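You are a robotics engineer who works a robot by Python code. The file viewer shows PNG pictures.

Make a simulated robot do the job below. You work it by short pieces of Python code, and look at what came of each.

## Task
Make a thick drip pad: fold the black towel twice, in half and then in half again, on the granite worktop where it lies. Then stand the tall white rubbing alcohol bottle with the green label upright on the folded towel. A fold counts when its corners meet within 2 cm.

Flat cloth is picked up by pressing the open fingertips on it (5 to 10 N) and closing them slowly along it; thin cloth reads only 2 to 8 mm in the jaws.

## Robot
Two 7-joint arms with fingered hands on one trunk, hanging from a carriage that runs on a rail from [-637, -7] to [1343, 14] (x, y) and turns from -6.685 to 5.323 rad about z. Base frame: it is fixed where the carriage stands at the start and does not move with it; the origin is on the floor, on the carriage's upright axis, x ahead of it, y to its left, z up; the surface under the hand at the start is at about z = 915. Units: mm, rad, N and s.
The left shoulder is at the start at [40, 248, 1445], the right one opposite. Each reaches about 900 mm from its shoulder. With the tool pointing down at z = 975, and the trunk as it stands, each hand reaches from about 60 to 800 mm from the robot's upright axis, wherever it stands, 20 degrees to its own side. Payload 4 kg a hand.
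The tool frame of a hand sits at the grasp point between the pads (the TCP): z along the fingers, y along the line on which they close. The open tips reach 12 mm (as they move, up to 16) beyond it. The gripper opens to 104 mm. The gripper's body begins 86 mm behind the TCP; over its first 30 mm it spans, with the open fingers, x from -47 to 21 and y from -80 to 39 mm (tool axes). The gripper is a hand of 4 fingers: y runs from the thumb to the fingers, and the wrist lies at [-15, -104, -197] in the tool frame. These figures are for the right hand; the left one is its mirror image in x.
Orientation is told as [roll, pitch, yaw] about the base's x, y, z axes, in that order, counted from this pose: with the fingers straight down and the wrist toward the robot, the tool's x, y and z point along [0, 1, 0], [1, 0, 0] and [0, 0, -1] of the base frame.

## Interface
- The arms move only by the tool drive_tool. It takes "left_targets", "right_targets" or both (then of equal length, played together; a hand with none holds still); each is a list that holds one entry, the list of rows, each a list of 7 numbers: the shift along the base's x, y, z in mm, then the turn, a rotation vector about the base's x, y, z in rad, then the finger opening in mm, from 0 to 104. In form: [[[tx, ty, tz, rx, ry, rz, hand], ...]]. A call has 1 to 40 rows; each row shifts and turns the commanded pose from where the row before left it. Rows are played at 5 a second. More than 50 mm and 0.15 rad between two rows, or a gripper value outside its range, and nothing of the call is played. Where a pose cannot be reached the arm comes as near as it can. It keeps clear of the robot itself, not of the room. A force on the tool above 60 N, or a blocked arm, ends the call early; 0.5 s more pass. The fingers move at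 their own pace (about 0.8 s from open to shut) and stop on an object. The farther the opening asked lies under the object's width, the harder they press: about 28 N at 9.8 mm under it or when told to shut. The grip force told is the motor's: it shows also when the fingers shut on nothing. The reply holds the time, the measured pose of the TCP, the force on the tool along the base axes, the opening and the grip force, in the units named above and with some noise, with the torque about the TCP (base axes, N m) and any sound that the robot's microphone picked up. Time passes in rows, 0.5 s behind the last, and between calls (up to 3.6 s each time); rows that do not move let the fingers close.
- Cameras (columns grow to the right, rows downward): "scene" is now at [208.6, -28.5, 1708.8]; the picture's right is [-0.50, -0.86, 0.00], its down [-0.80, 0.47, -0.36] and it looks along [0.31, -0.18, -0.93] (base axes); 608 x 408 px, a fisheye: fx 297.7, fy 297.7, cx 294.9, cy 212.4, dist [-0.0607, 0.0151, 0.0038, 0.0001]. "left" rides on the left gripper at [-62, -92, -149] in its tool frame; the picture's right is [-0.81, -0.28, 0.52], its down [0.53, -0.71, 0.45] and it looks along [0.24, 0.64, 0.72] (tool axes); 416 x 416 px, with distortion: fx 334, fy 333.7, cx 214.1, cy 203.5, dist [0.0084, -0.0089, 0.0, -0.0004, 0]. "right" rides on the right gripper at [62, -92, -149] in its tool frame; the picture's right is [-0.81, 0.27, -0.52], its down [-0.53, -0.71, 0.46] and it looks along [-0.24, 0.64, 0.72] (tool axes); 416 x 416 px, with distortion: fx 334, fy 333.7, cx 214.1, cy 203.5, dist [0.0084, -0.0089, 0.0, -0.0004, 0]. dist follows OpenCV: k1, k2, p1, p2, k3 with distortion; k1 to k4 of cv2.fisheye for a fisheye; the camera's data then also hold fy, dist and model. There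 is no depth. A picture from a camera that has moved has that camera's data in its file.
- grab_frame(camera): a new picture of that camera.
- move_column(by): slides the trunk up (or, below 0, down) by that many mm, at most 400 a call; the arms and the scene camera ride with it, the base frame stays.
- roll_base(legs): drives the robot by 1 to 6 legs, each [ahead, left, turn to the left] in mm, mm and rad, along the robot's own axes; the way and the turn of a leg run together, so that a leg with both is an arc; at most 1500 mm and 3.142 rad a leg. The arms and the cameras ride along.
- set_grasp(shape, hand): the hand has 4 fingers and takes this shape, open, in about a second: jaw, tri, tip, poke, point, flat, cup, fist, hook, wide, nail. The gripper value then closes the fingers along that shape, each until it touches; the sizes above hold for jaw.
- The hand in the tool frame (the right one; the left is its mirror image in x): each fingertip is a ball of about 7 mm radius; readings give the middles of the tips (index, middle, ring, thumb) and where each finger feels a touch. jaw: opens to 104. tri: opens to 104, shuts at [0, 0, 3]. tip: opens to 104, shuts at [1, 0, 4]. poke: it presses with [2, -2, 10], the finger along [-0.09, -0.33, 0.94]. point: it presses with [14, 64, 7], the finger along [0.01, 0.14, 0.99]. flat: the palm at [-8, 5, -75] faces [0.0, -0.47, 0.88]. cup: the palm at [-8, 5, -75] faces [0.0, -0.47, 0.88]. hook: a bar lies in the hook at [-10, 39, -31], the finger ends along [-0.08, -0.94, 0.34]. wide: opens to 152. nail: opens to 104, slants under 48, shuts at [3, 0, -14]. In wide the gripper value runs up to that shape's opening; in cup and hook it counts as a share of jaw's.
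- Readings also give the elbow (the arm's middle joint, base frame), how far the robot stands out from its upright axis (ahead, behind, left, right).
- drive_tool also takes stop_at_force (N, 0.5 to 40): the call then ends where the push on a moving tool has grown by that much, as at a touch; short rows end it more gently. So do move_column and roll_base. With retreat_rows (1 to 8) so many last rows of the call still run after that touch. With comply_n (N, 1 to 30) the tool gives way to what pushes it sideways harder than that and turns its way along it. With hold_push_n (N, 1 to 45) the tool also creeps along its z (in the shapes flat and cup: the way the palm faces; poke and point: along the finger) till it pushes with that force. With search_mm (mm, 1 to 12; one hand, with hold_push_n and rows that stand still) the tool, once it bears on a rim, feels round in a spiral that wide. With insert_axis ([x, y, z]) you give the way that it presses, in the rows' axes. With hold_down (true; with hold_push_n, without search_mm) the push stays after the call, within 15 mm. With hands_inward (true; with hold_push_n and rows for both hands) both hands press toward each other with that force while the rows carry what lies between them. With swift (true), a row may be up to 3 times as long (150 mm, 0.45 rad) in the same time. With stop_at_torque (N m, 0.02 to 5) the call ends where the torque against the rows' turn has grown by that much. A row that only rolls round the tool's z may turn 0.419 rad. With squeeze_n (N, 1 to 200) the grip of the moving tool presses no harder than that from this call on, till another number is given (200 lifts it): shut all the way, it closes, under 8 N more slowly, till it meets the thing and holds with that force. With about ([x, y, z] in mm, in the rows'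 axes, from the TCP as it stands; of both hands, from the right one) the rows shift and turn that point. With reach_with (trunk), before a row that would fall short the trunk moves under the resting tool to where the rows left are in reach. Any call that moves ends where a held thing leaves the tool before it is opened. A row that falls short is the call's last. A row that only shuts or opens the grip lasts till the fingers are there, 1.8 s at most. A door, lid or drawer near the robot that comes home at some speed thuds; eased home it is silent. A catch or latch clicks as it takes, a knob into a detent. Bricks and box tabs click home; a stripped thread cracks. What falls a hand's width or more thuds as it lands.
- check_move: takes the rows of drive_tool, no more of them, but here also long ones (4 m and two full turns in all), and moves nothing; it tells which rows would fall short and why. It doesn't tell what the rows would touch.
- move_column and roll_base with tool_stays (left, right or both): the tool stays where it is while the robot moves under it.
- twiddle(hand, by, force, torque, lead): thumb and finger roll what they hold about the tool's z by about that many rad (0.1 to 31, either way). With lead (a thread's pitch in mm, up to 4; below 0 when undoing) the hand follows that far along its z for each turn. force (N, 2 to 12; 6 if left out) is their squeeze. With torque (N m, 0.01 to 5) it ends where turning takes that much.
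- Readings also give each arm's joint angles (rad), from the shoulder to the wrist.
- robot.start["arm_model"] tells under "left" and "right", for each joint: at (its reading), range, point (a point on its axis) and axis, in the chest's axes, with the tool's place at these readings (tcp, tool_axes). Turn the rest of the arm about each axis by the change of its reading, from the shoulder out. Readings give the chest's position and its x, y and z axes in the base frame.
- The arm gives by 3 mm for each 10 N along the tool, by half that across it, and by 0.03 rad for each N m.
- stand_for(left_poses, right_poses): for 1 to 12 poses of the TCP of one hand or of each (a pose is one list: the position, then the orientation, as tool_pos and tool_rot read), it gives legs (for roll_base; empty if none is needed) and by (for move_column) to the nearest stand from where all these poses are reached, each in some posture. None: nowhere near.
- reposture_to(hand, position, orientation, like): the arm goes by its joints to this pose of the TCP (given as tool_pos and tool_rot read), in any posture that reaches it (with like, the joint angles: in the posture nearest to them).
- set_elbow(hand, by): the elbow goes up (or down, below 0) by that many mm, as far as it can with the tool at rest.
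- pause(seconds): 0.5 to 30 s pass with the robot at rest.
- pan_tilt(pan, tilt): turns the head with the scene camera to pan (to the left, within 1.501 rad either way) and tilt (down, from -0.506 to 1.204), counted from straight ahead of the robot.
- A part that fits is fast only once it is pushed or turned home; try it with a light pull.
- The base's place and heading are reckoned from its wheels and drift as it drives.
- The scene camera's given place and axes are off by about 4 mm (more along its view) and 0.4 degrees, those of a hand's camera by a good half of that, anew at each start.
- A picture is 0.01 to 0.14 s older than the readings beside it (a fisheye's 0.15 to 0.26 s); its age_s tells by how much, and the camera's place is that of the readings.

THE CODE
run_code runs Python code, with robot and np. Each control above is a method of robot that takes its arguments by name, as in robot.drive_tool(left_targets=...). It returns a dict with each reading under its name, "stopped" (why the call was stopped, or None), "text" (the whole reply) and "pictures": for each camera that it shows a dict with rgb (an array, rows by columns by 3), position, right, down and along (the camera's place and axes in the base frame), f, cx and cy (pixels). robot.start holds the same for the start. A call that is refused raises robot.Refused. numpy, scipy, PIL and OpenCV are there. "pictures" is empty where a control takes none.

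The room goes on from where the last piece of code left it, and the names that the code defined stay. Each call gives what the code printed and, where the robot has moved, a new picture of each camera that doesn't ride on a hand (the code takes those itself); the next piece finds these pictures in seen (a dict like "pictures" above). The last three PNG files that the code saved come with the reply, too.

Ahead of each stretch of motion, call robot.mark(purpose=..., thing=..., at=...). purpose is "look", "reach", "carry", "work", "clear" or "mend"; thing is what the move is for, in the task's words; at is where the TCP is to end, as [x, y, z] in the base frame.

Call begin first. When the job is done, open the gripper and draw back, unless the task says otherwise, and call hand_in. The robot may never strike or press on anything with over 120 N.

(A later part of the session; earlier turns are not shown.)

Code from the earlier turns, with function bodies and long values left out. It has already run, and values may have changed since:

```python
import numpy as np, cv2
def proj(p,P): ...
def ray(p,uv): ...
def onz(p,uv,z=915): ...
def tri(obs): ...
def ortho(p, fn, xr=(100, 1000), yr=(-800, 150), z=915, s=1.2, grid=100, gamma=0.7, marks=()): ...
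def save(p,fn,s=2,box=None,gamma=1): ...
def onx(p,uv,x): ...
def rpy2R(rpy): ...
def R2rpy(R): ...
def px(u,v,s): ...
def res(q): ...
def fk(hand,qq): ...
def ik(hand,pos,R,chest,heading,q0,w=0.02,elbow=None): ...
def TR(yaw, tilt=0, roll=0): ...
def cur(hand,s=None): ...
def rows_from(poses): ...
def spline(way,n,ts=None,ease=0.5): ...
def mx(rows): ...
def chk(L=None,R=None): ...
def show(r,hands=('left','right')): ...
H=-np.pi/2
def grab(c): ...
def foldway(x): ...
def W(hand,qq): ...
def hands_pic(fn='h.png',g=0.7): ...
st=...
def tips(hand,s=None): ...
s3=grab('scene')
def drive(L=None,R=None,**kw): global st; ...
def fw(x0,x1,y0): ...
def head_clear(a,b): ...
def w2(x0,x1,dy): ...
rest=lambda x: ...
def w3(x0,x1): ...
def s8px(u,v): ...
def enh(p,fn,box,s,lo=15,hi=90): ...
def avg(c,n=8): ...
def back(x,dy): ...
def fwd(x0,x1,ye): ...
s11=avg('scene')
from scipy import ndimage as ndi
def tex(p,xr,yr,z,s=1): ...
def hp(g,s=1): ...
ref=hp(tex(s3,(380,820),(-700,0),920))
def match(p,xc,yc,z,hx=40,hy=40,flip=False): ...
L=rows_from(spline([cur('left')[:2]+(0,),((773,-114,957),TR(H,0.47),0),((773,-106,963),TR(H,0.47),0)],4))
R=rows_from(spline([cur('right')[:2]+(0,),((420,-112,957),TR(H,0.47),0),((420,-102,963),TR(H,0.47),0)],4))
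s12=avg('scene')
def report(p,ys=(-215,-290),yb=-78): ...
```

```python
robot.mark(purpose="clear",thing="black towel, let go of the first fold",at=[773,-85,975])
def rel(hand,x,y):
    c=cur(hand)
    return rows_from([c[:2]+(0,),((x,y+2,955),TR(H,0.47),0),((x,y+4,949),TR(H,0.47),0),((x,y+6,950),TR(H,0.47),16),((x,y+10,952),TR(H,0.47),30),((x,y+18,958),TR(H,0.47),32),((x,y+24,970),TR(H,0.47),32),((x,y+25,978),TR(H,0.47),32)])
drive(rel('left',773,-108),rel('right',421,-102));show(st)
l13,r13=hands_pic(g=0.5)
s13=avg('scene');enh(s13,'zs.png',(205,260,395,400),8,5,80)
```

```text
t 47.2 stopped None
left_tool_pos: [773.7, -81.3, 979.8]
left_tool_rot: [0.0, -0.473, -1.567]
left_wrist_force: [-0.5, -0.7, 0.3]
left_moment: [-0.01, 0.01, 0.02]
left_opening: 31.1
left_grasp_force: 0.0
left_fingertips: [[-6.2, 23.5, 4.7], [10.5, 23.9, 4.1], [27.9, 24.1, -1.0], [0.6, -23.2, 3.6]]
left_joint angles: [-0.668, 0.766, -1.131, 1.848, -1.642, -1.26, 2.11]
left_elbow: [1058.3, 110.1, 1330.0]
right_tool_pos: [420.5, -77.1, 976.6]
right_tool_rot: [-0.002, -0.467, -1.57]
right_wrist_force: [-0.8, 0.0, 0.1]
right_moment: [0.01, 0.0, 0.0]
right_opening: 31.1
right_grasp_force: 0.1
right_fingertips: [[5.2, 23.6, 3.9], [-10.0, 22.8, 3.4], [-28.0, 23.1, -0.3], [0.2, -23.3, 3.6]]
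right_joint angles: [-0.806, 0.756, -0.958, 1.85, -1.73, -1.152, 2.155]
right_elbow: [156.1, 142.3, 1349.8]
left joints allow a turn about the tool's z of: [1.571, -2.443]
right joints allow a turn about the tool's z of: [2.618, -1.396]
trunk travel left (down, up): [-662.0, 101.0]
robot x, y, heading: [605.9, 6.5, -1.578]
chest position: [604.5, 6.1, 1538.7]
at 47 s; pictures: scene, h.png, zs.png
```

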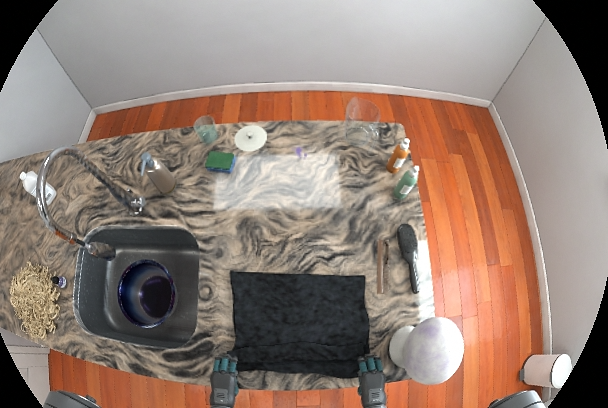

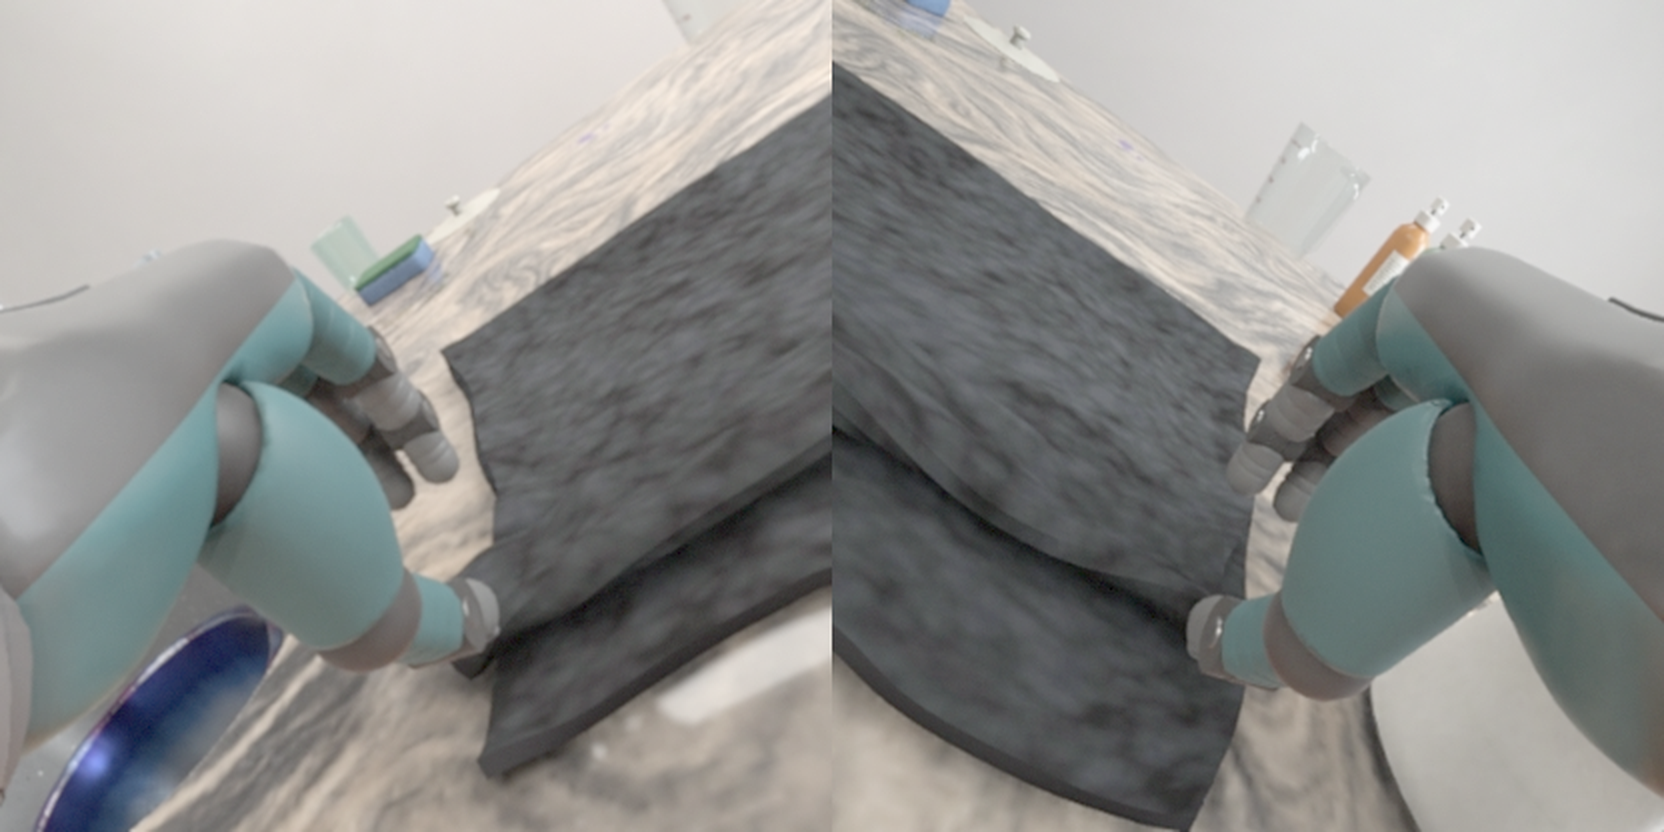

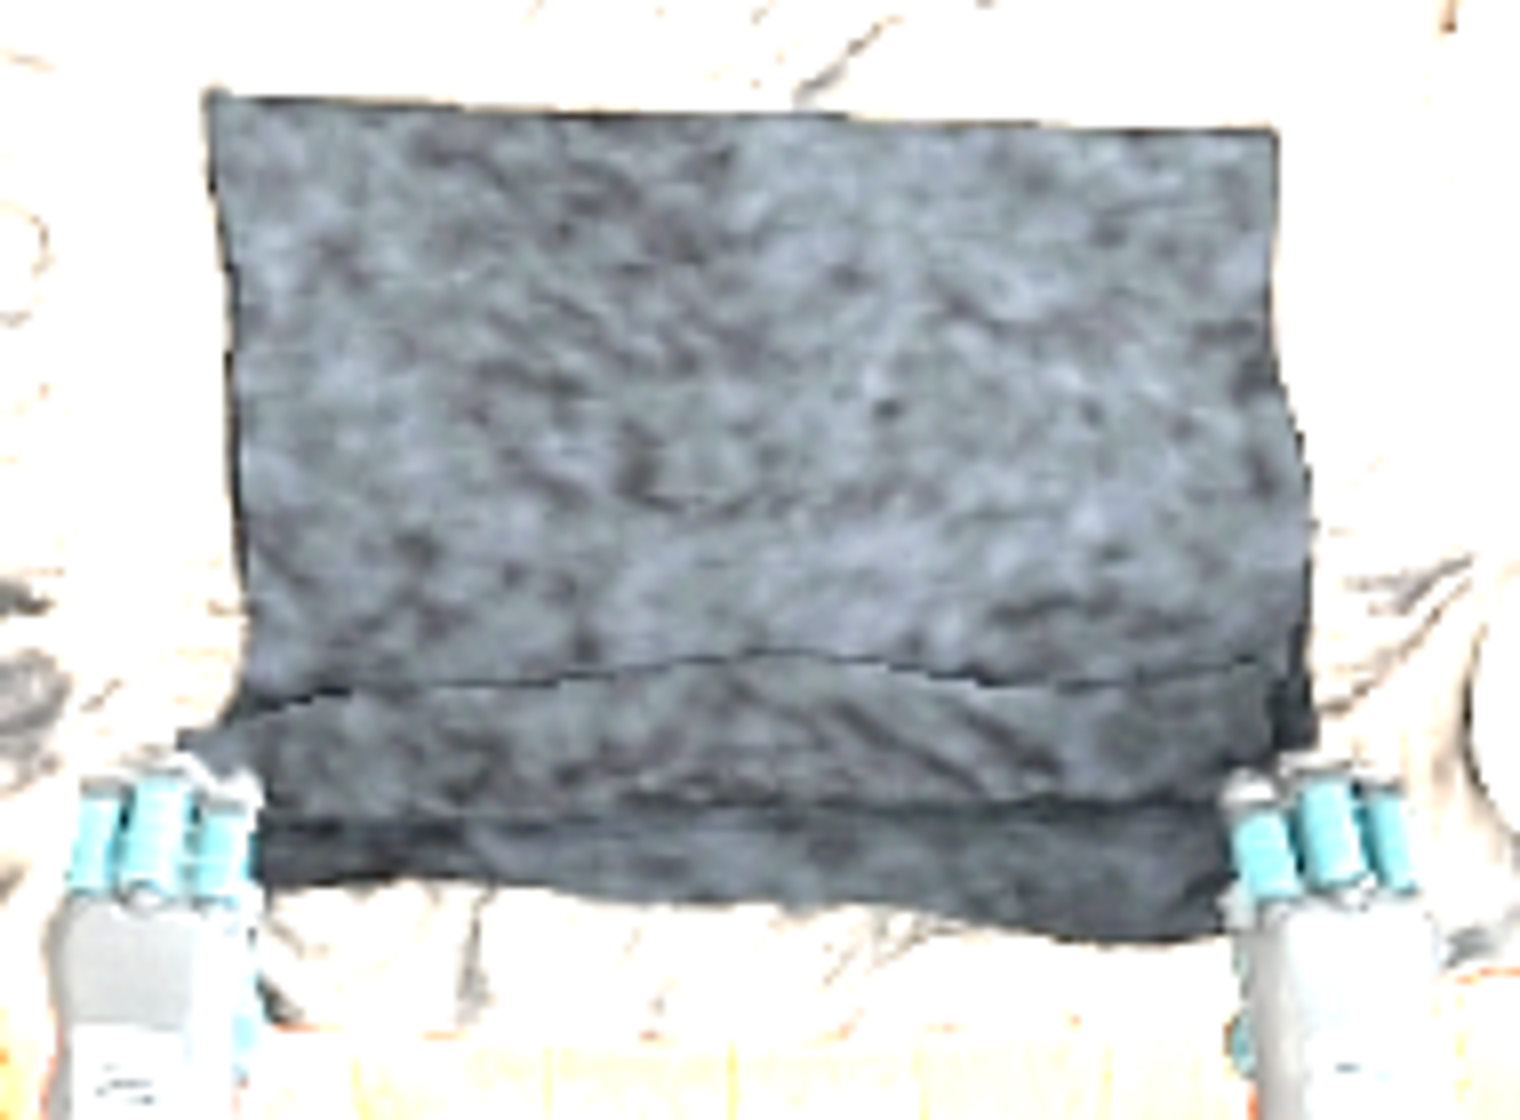

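```python
def ortho_enh(p,fn,xr,yr,z,s=2.4,grid=20,lo=5,hi=80,marks=()):
    q=dict(p);q['rgb']=(np.clip((p['rgb'].astype(float)-lo)/(hi-lo),0,1)**0.9*255).astype(np.uint8)
    return ortho(q,fn,xr=xr,yr=yr,z=z,s=s,grid=grid,gamma=1,marks=marks)
ortho_enh(s13,'o13.png',(360,840),(-260,20),928,s=2.8)
l13=avg('left');r13=avg('right')
enh(l13,'zl.png',(190,160,416,416),4,0,70);enh(r13,'zr.png',(0,150,236,416),4,0,70)
```

```text
at 47 s; pictures: o13.png, zl.png, zr.png
```

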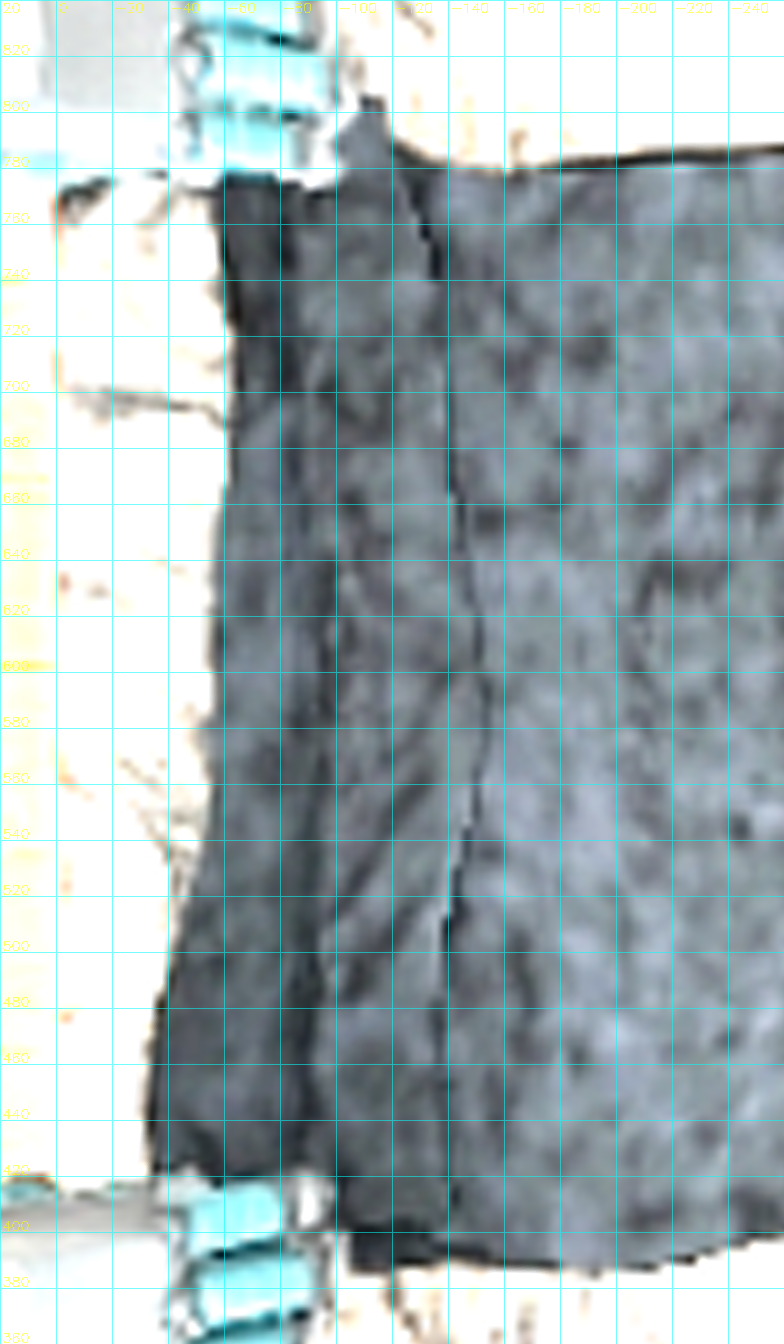

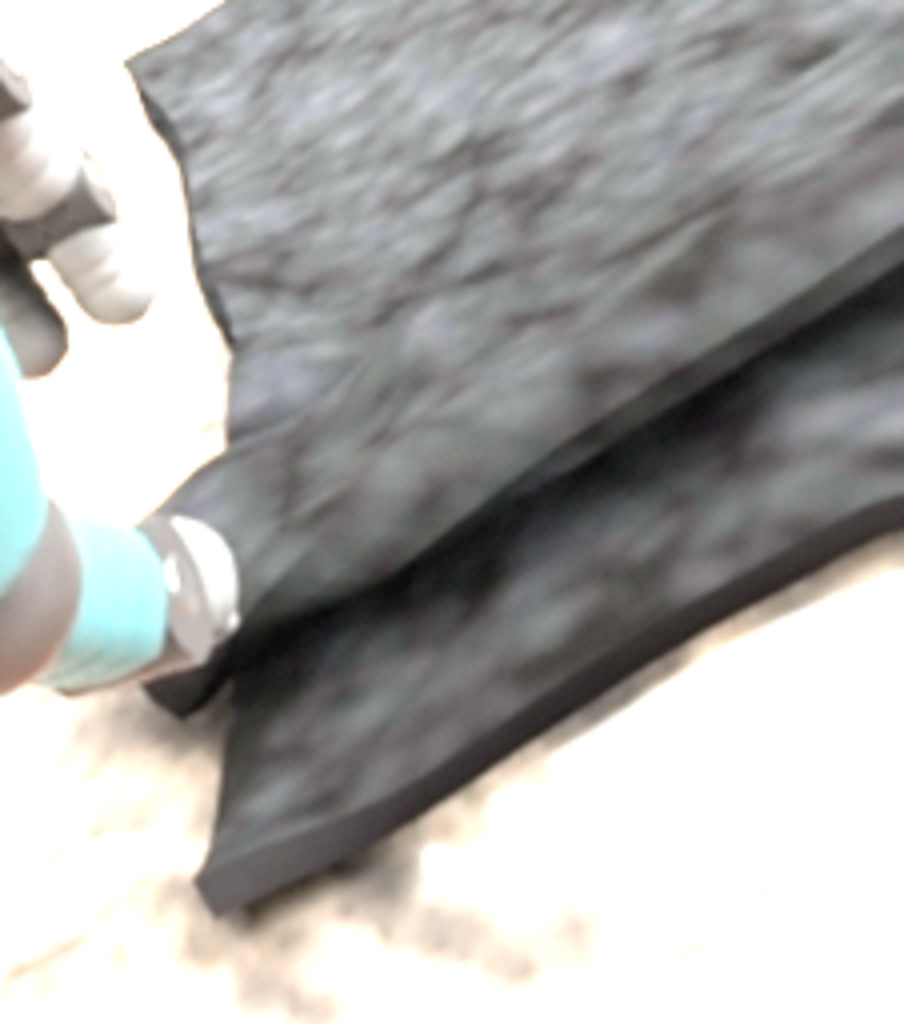

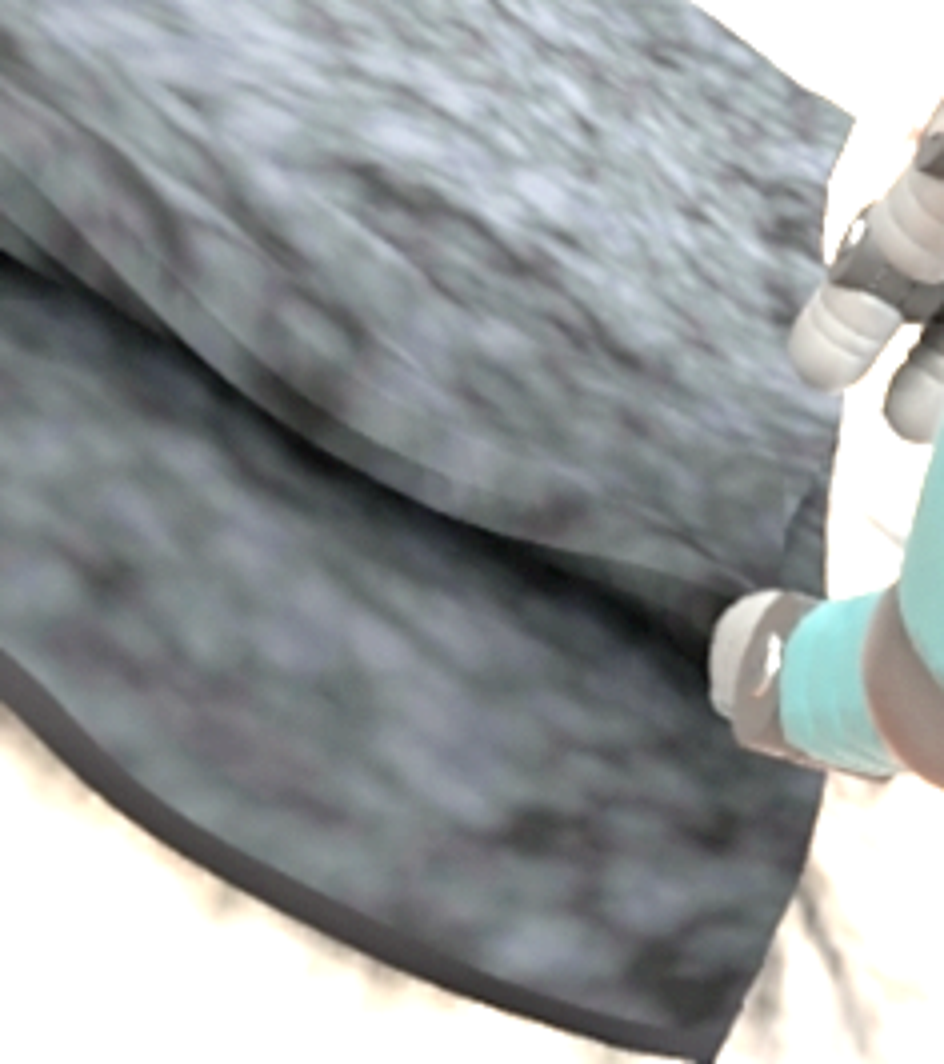

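```python
robot.mark(purpose="mend",thing="black towel, open the folded-back hem",at=[705,-108,938])
L=rows_from(spline([cur('left'),((735,-100,975),TR(H,0.1),90),((705,-108,962),TR(H,-0.05),104),((705,-108,946),TR(H,-0.05),104)],9,ts=[0,4,7,9],ease=0.3))
R=rows_from(spline([cur('right'),((460,-98,975),TR(H,0.1),90),((490,-108,962),TR(H,-0.05),104),((490,-108,946),TR(H,-0.05),104)],9,ts=[0,4,7,9],ease=0.3))
print(mx(L),mx(R))
t=robot.check_move(left_targets=[L+[[0,0,-10,0,0,0,104],[0,100,0,0,0,0,104]]],right_targets=[R+[[0,0,-10,0,0,0,104],[0,100,0,0,0,0,104]]])['text'];print(t[:300])
if t.startswith('every'):
    drive(L,R);print(st['left_tool_pos'],st['right_tool_pos'],st['left_wrist_force'],st['right_wrist_force'])
    z=[[0,0,0,0,0,0,104]]*5
    drive(z,z,hold_push_n=1.5);show(st)
    print(np.round(tips('left'),1),np.round(tips('right'),1))
    l14,r14=hands_pic(g=0.5)
```

```text
(np.float64(15.1), np.float64(0.106)) (np.float64(15.3), np.float64(0.105))
every row is in reach
left fingertips at the last pose, as now bent (base frame): [[699.0, -31.0, 930.0], [716.0, -31.0, 930.0], [733.0, -32.0, 934.0], [705.0, 16.0, 933.0]]
right fingertips at the last pose, as now bent (base frame): [[496.0, -31.0, 931.0], [479.0, -31.0, 931.0], [462.0, -31.0, 935
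[704.6, -109.2, 945.6] [489.4, -108.1, 946.7] [-0.3, 0.2, 0.2] [0.2, -0.9, 1.0]
t 50.7 stopped None
left_tool_pos: [704.6, -108.6, 942.3]
left_tool_rot: [0.001, 0.049, -1.574]
left_wrist_force: [0.6, 0.0, 0.0]
left_mean force: [0.22, 0.13, -0.09]
left_moment: [0.02, 0.0, 0.02]
left_opening: 94.2
left_grasp_force: 0.0
left_fingertips: [[-5.6, 57.6, 3.2], [10.6, 59.4, 3.9], [27.6, 59.5, 1.1], [-0.5, -58.9, 1.1]]
left_joint angles: [-0.543, 0.621, -1.03, 1.998, -0.838, -1.079, 1.47]
left_elbow: [1020.4, 94.2, 1292.3]
right_tool_pos: [489.3, -107.9, 943.3]
right_tool_rot: [0.002, 0.043, -1.569]
right_wrist_force: [0.2, 0.8, -0.1]
right_mean force: [0.01, 0.16, 0.04]
right_moment: [0.02, -0.01, -0.01]
right_opening: 98.4
right_grasp_force: 0.0
right_fingertips: [[6.1, 58.3, 3.6], [-11.2, 58.6, 4.3], [-27.1, 59.0, 0.2], [0.4, -59.8, 1.7]]
right_joint angles: [-0.674, 0.599, -0.878, 2.021, -0.864, -0.972, 1.396]
right_elbow: [191.6, 131.0, 1309.3]
left joints allow a turn about the tool's z of: [2.094, -1.571]
right joints allow a turn about the tool's z of: [1.396, -2.094]
trunk travel left (down, up): [-662.0, 101.0]
robot x, y, heading: [605.9, 6.5, -1.578]
chest position: [605.7, 5.8, 1540.8]
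[[ 698.8 -166.   936.3]
 [ 715.  -167.8  935.5]
 [ 732.  -168.1  938.3]
 [ 704.3  -49.7  944.1]] [[ 495.5 -166.   937.2]
 [ 478.2 -166.3  936.5]
 [ 462.3 -166.9  940.5]
 [ 489.6  -48.1  944.2]]
at 51 s; pictures: scene, h.png
```

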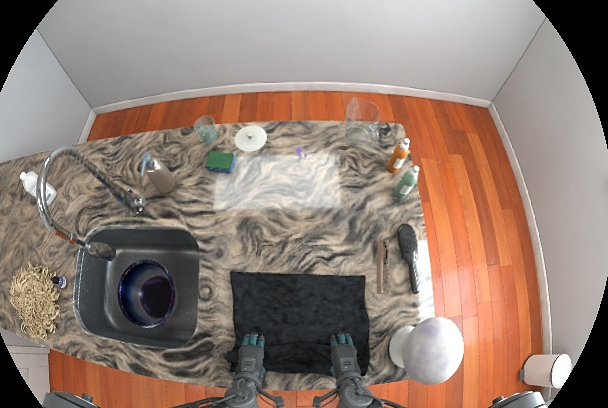

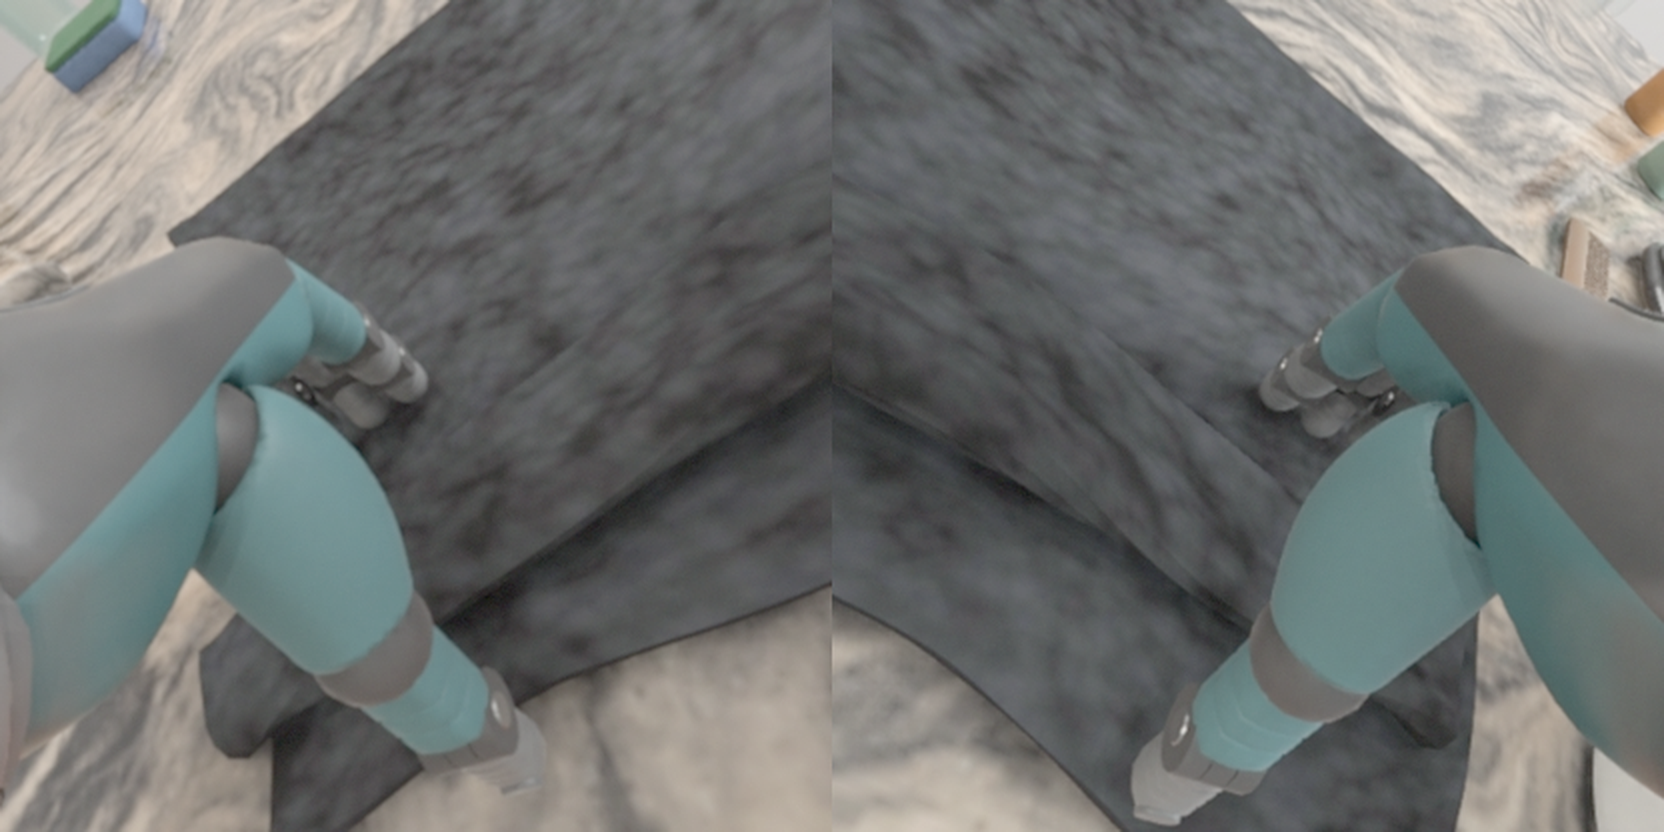

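```python
z=[[0,0,-3,0,0,0,104]]+[[0,0,0,0,0,0,104]]*5
drive(z,z,hold_push_n=2);show(st)
print(np.round(tips('left'),1),np.round(tips('right'),1))
l14,r14=hands_pic(g=0.5)
```

```text
t 54.4 stopped None
left_tool_pos: [706.7, -108.6, 934.7]
left_tool_rot: [0.001, 0.047, -1.574]
left_wrist_force: [0.1, 0.2, -0.1]
left_mean force: [0.13, -0.2, 0.12]
left_moment: [-0.04, -0.04, -0.02]
left_opening: 94.2
left_grasp_force: 0.0
left_fingertips: [[-5.6, 57.6, 3.2], [10.6, 59.4, 3.9], [27.6, 59.5, 1.1], [-0.5, -58.9, 1.1]]
left_joint angles: [-0.539, 0.614, -1.028, 1.976, -0.843, -1.066, 1.482]
left_elbow: [1018.2, 97.5, 1292.8]
right_tool_pos: [490.1, -108.0, 935.7]
right_tool_rot: [0.003, 0.046, -1.568]
right_wrist_force: [0.7, -0.1, 0.3]
right_mean force: [-0.15, 0.0, 0.12]
right_moment: [0.01, -0.01, -0.01]
right_opening: 98.4
right_grasp_force: 0.1
right_fingertips: [[6.1, 58.3, 3.6], [-11.2, 58.6, 4.3], [-27.1, 59.0, 0.2], [0.4, -59.8, 1.7]]
right_joint angles: [-0.667, 0.588, -0.878, 1.995, -0.871, -0.958, 1.408]
right_elbow: [196.3, 124.6, 1304.6]
left joints allow a turn about the tool's z of: [2.094, -1.571]
right joints allow a turn about the tool's z of: [1.396, -2.094]
trunk travel left (down, up): [-662.0, 101.0]
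robot x, y, heading: [605.9, 6.5, -1.578]
chest position: [605.7, 5.8, 1540.8]
[[ 700.9 -166.   928.8]
 [ 717.1 -167.8  928. ]
 [ 734.1 -168.1  930.8]
 [ 706.4  -49.7  936.4]] [[ 496.4 -166.1  929.4]
 [ 479.1 -166.4  928.7]
 [ 463.2 -167.   932.7]
 [ 490.3  -48.2  936.8]]
at 55 s; pictures: scene, h.png
```

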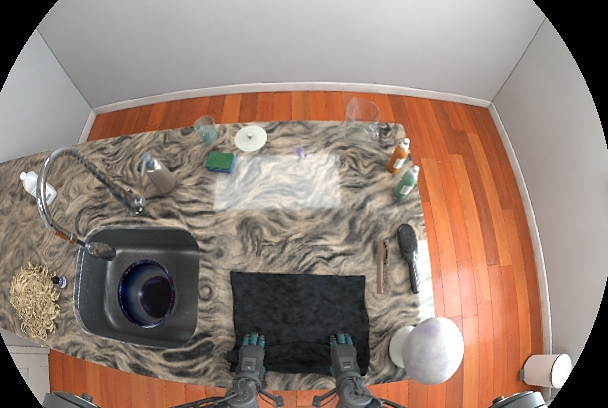

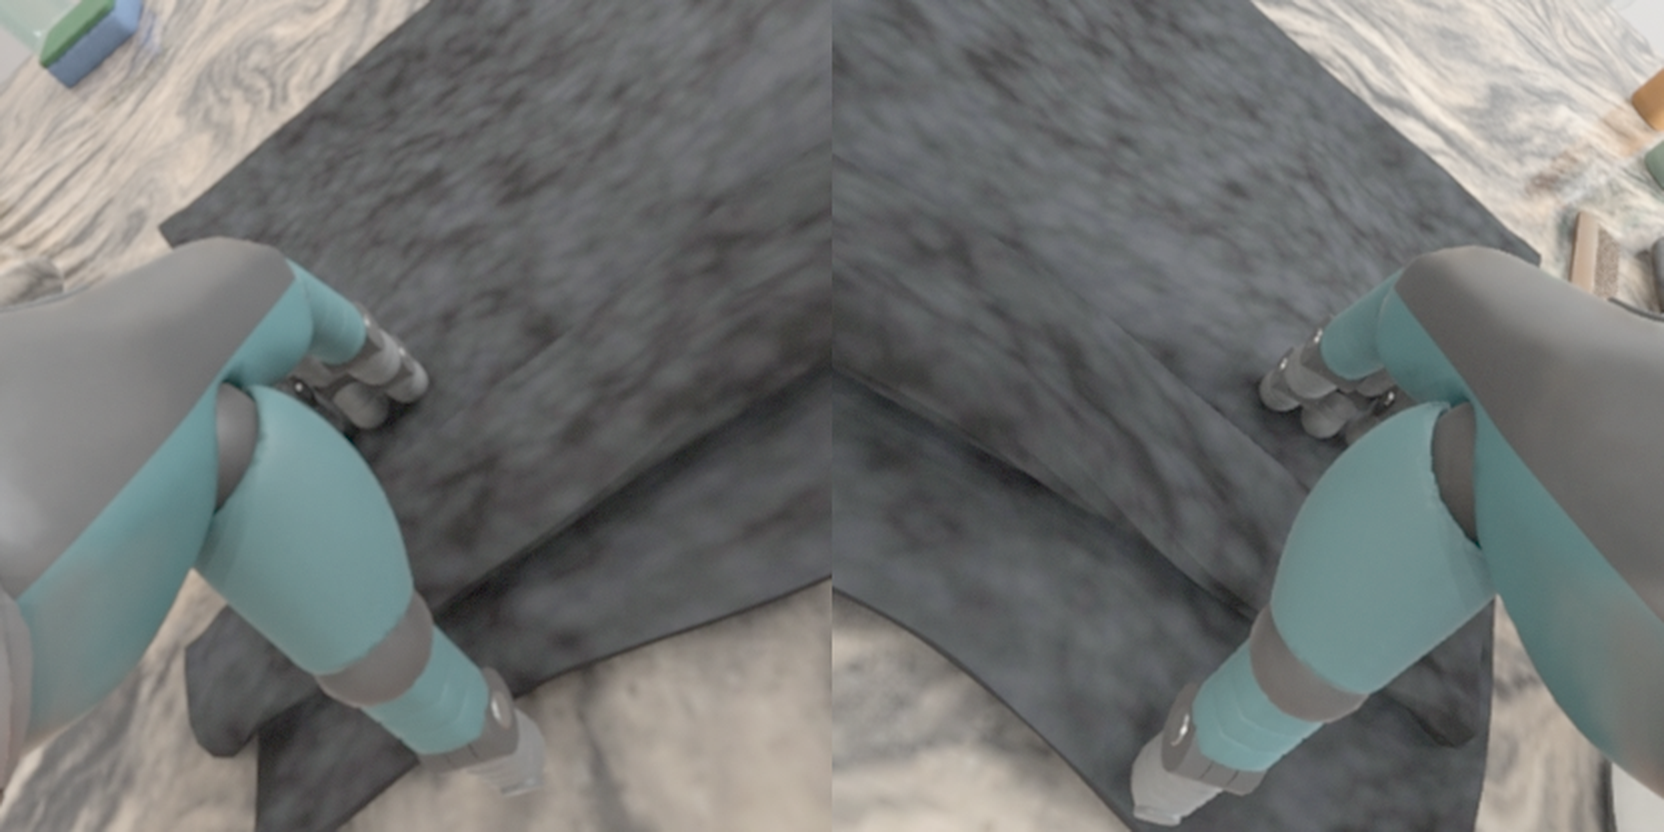

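```python
robot.mark(purpose="mend",thing="black towel, open the folded-back hem",at=[706,-58,936])
z=[[0,4,1,0,0,0,104]]+[[0,9,0,0,0,0,104]]*5
drive(z,z);print(st['left_tool_pos'],st['right_tool_pos'],st['left_wrist_force'],st['right_wrist_force'])
l15,r15=hands_pic(g=0.5)
s15=avg('scene');enh(s15,'zs.png',(205,260,395,400),8,5,80)
report(s15,ys=(-270,),yb=None)
```

```text
[704.2, -59.2, 935.8] [490.2, -58.9, 936.2] [1.1, -0.3, 0.9] [0.1, 0.0, -1.2]
730 -270 0.67 material 727 -393 dx 3 c_top -663
660 -270 0.64 material 658 -400 dx 2 c_top -670
590 -270 0.85 material 588 -405 dx 2 c_top -675
520 -270 0.88 material 519 -407 dx 1 c_top -677
460 -270 0.84 material 455 -406 dx 5 c_top -676
at 58 s; pictures: scene, h.png, zs.png
```

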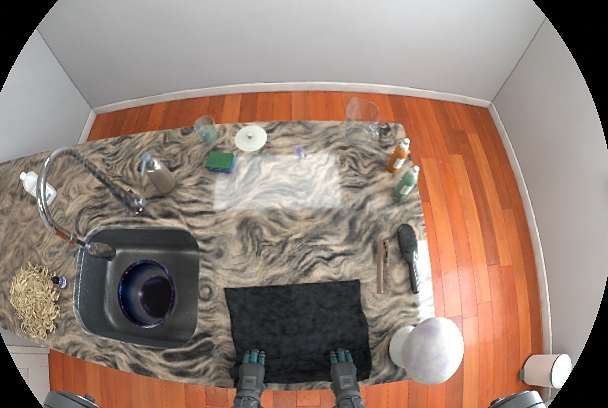

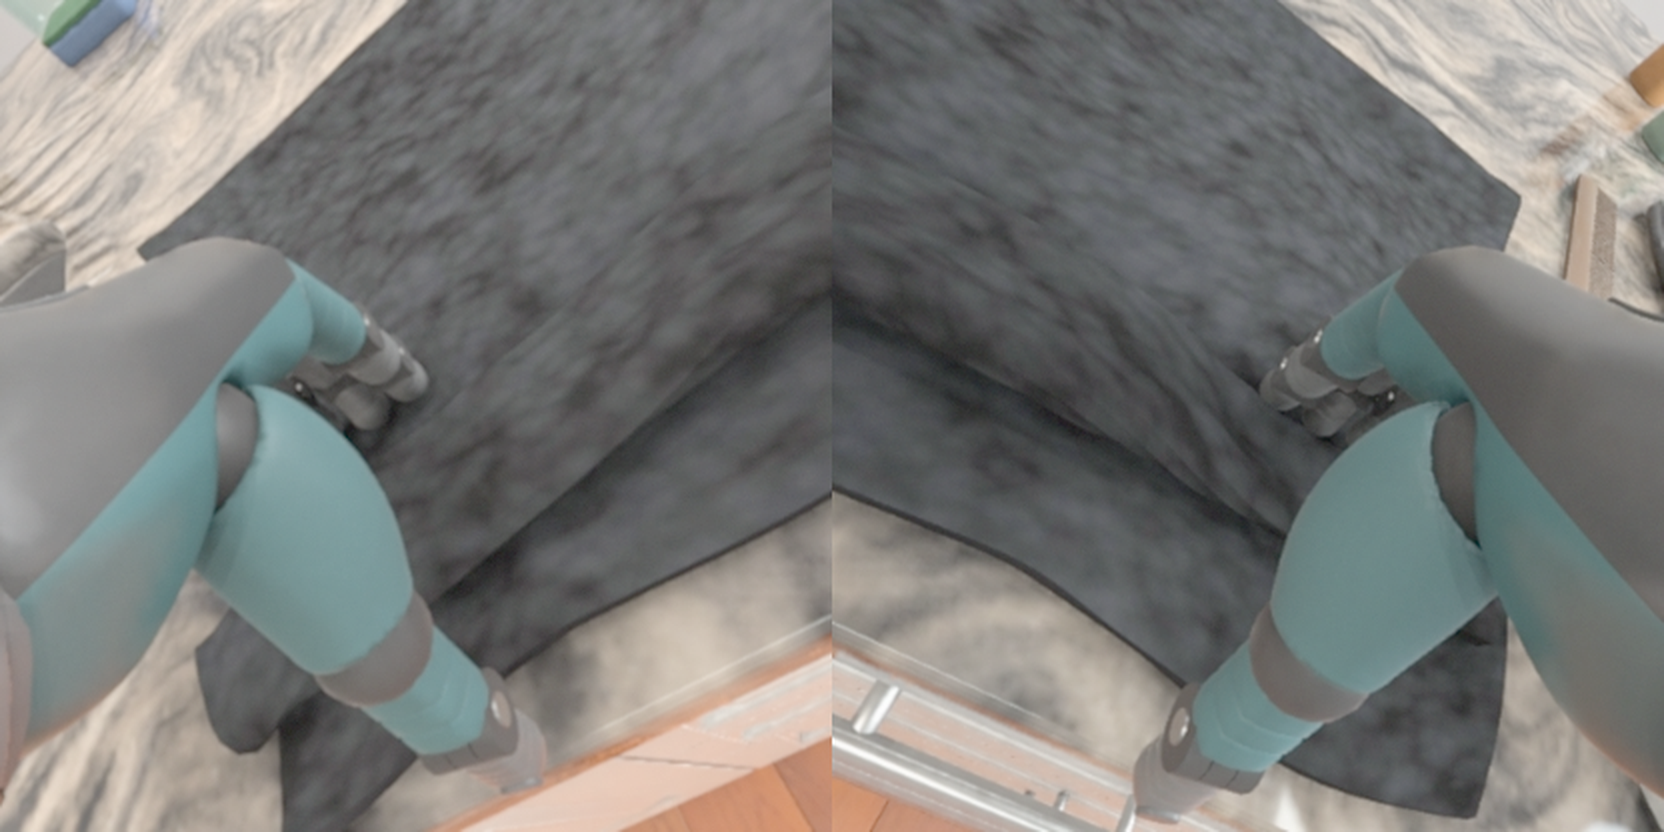

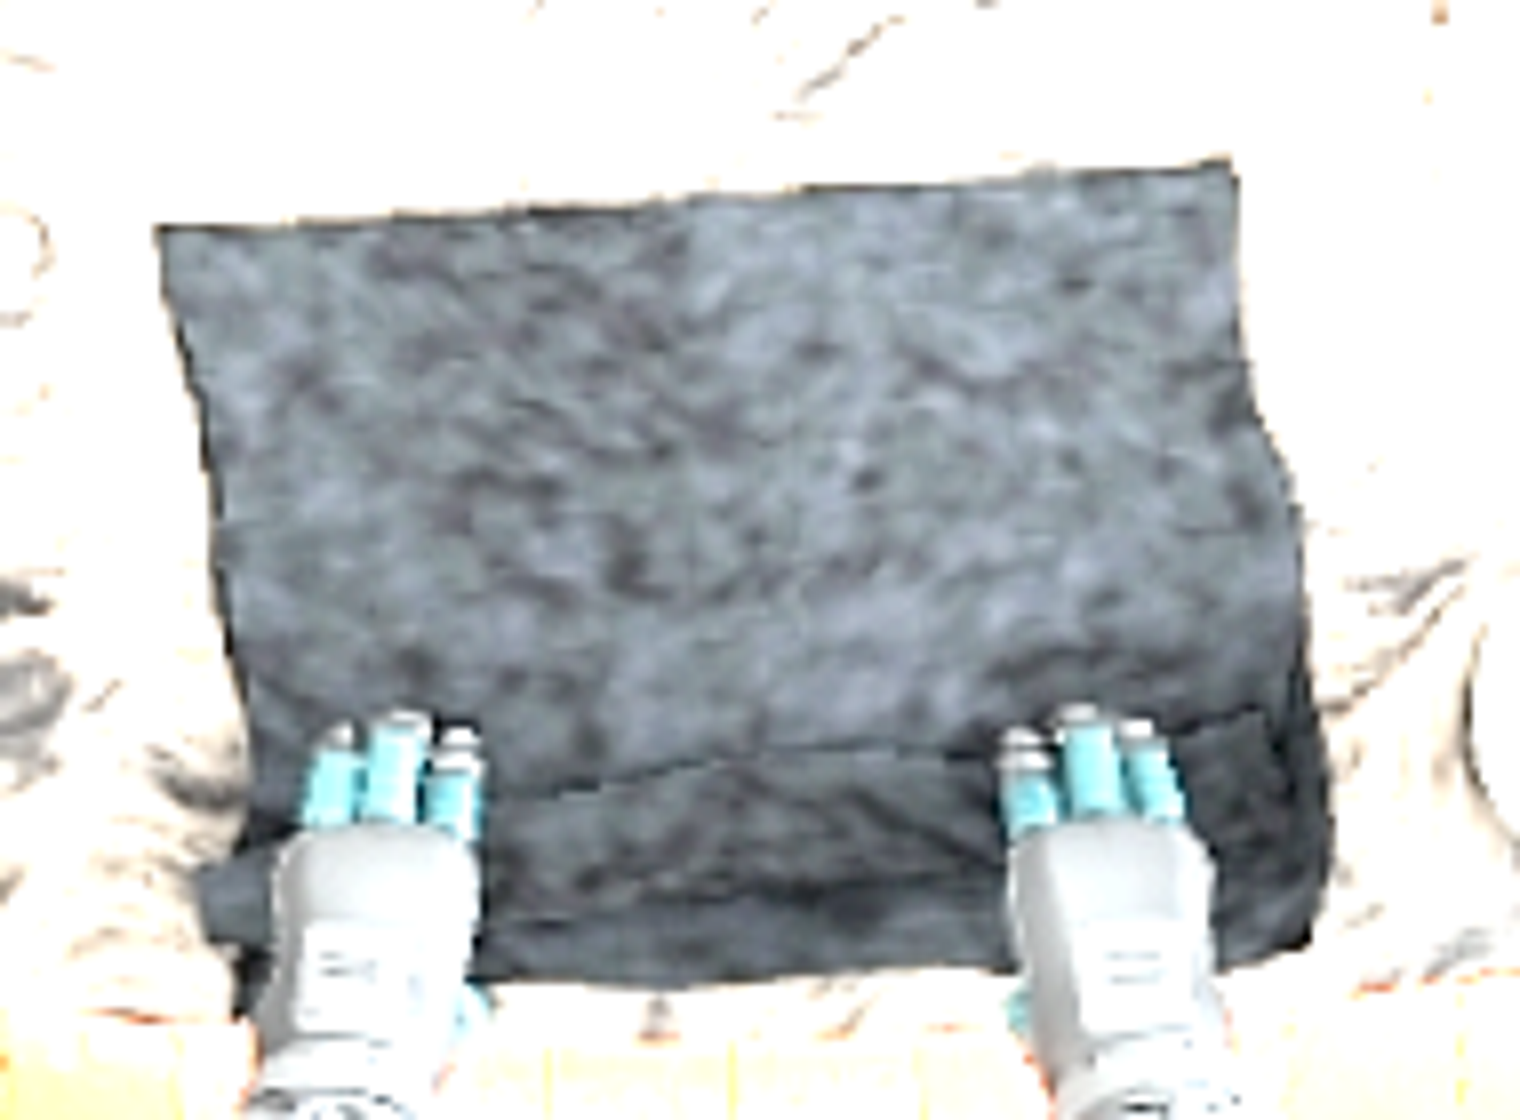

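```python
robot.mark(purpose="mend",thing="black towel, hold it down",at=[704,-59,933])
drive(L=[[0,0,-1.5,0,0,0,104]]+[[0,0,0,0,0,0,104]]*3,hold_push_n=8,hold_down=True);print(st['left_tool_pos'],st['left_wrist_force'])
robot.mark(purpose="mend",thing="black towel, open the folded-back hem",at=[490,-24,936])
drive(R=[[0,7,0,0,0,0,104]]*5);print(st['left_tool_pos'],st['right_tool_pos'],st['left_wrist_force'],st['right_wrist_force'])
l16,r16=hands_pic(g=0.5)
s16=avg('scene');enh(s16,'zs.png',(205,260,395,400),8,5,80)
report(s16,ys=(-260,),yb=None)
```

```text
[704.9, -58.7, 931.8] [1.1, 1.3, 6.2]
[704.0, -62.0, 931.8] [490.2, -24.7, 936.9] [0.4, -0.6, 8.1] [0.2, 0.0, 0.5]
730 -260 0.71 material 728 -399 dx 2 c_top -659
660 -260 0.62 material 658 -407 dx 2 c_top -667
590 -260 0.81 material 588 -413 dx 2 c_top -673
520 -260 0.87 material 519 -417 dx 1 c_top -677
460 -260 0.8 material 455 -416 dx 5 c_top -676
at 63 s; pictures: scene, h.png, zs.png
```

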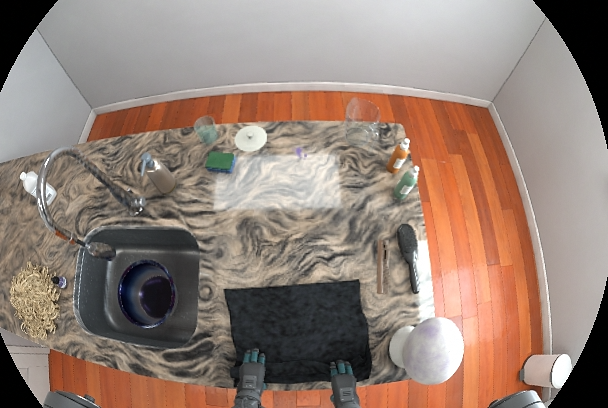

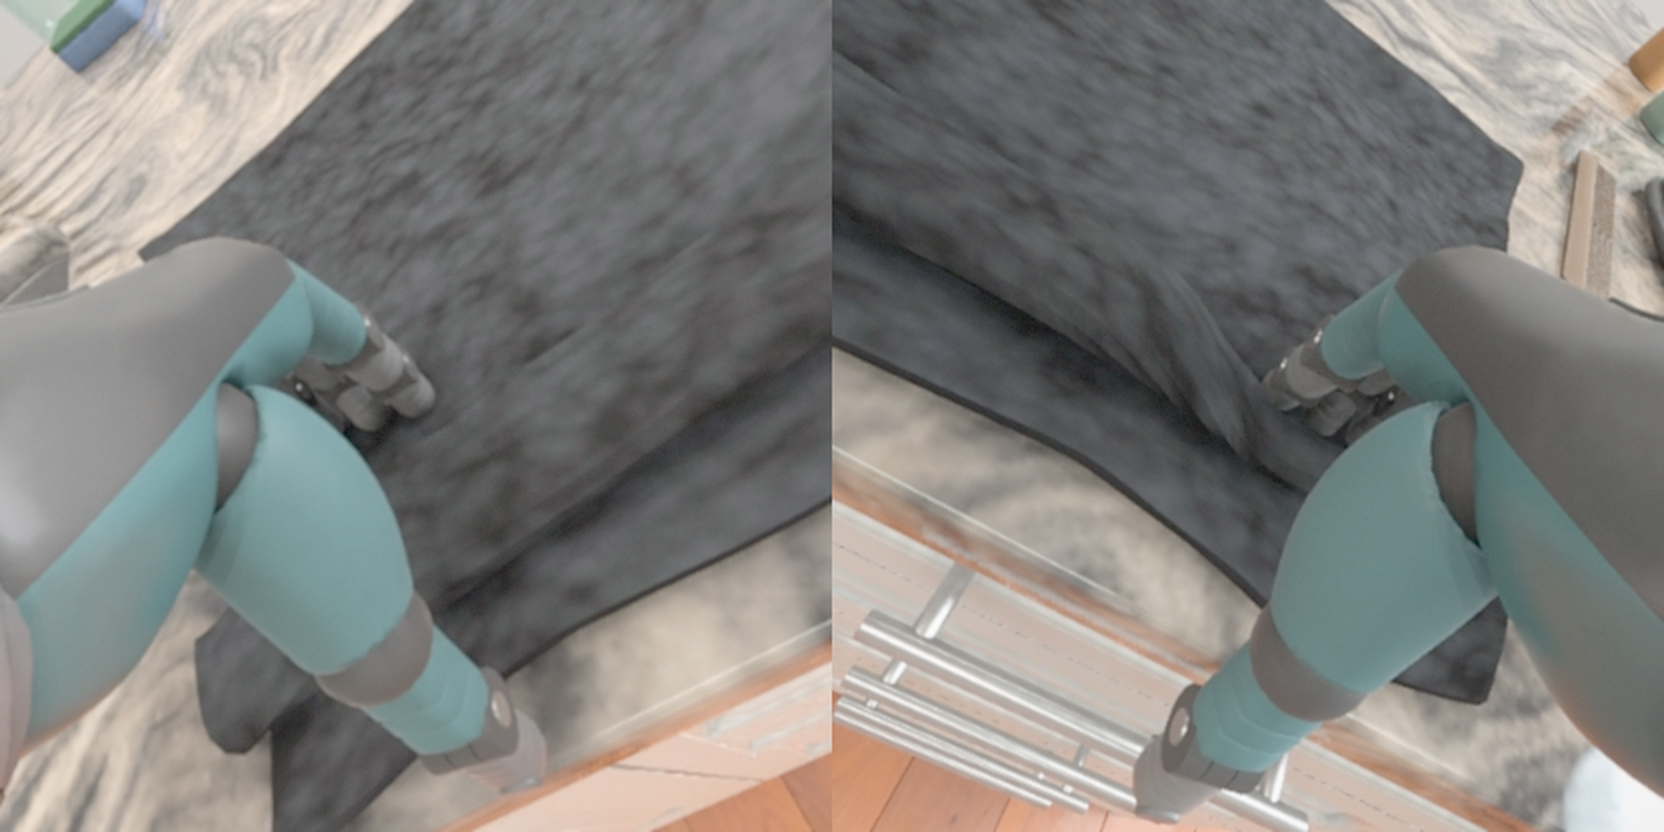

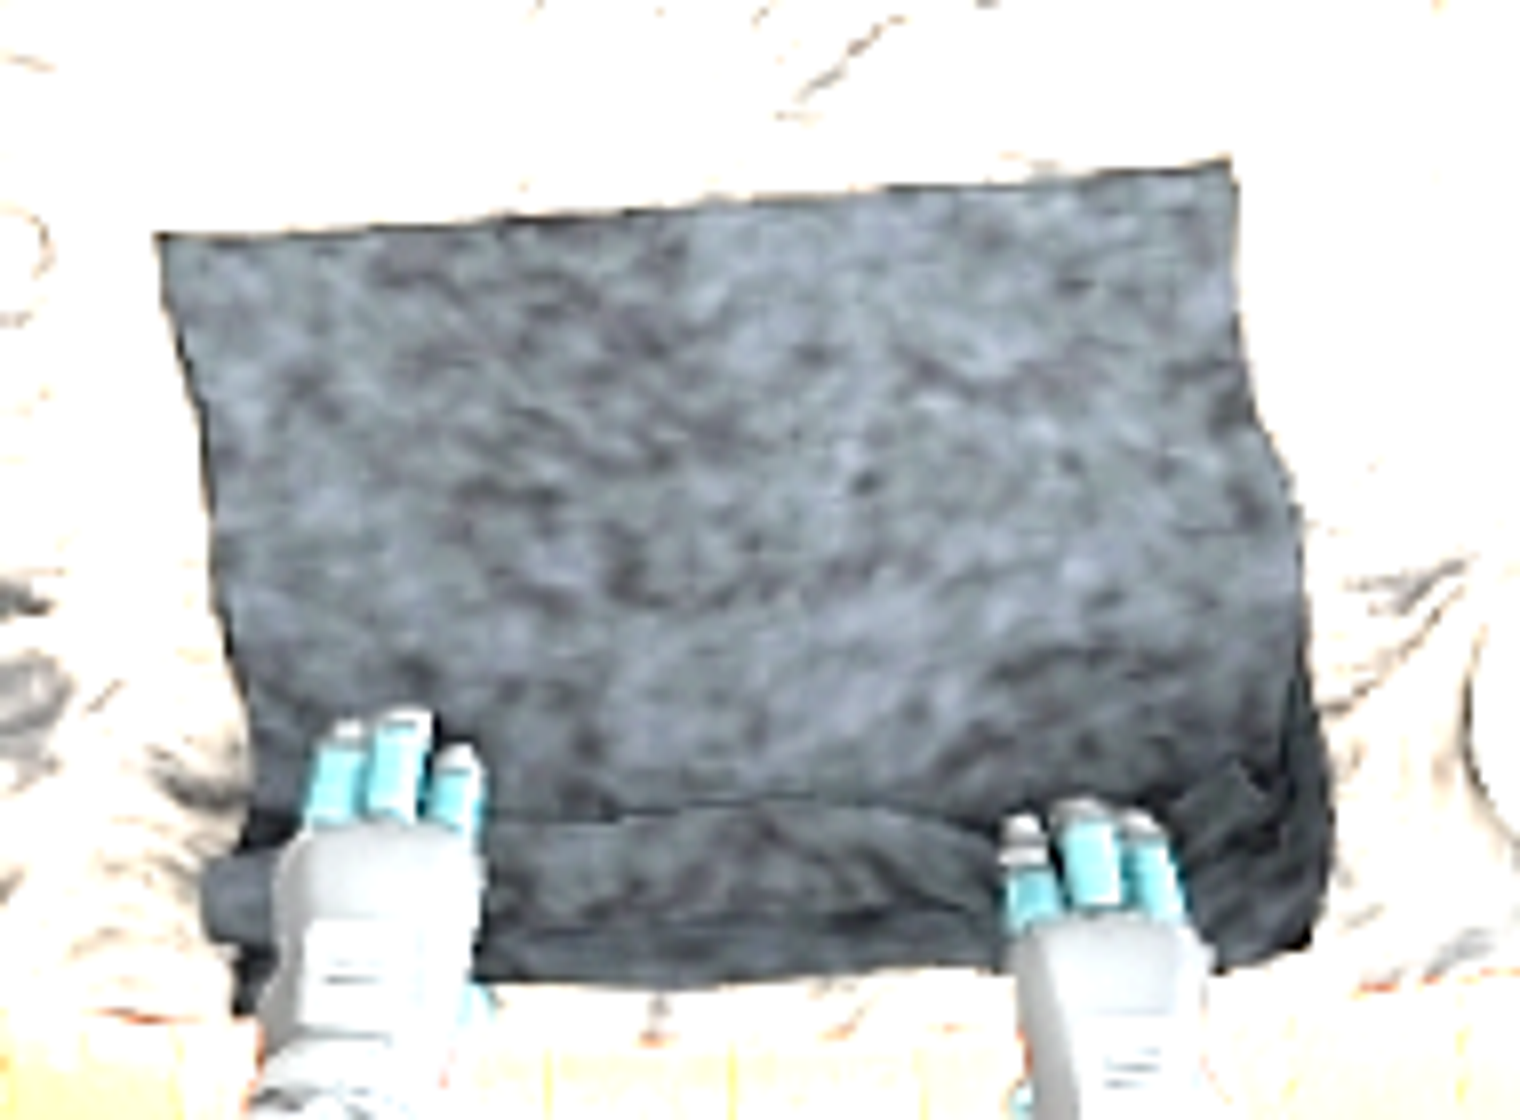

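```python
robot.mark(purpose="mend",thing="black towel, open the folded-back hem",at=[490,24,939])
drive(R=[[0,8,0,0,0,0,104]]*3+[[0,8,0.8,0,0,0,104]]*3);print(st['left_tool_pos'],st['right_tool_pos'],st['left_wrist_force'],st['right_wrist_force'])
l17,r17=hands_pic(g=0.5)
s17=avg('scene');enh(s17,'zs.png',(205,260,395,400),8,5,80)
report(s17,ys=(-260,),yb=None)
```

```text
[703.8, -62.1, 931.6] [491.4, 22.8, 939.6] [-0.7, -0.7, 9.5] [-0.1, -0.1, 0.1]
730 -260 0.7 material 728 -399 dx 2 c_top -659
660 -260 0.62 material 658 -407 dx 2 c_top -667
590 -260 0.81 material 588 -413 dx 2 c_top -673
520 -260 0.86 material 518 -416 dx 2 c_top -676
460 -260 0.81 material 455 -415 dx 5 c_top -675
at 66 s; pictures: scene, h.png, zs.png
```

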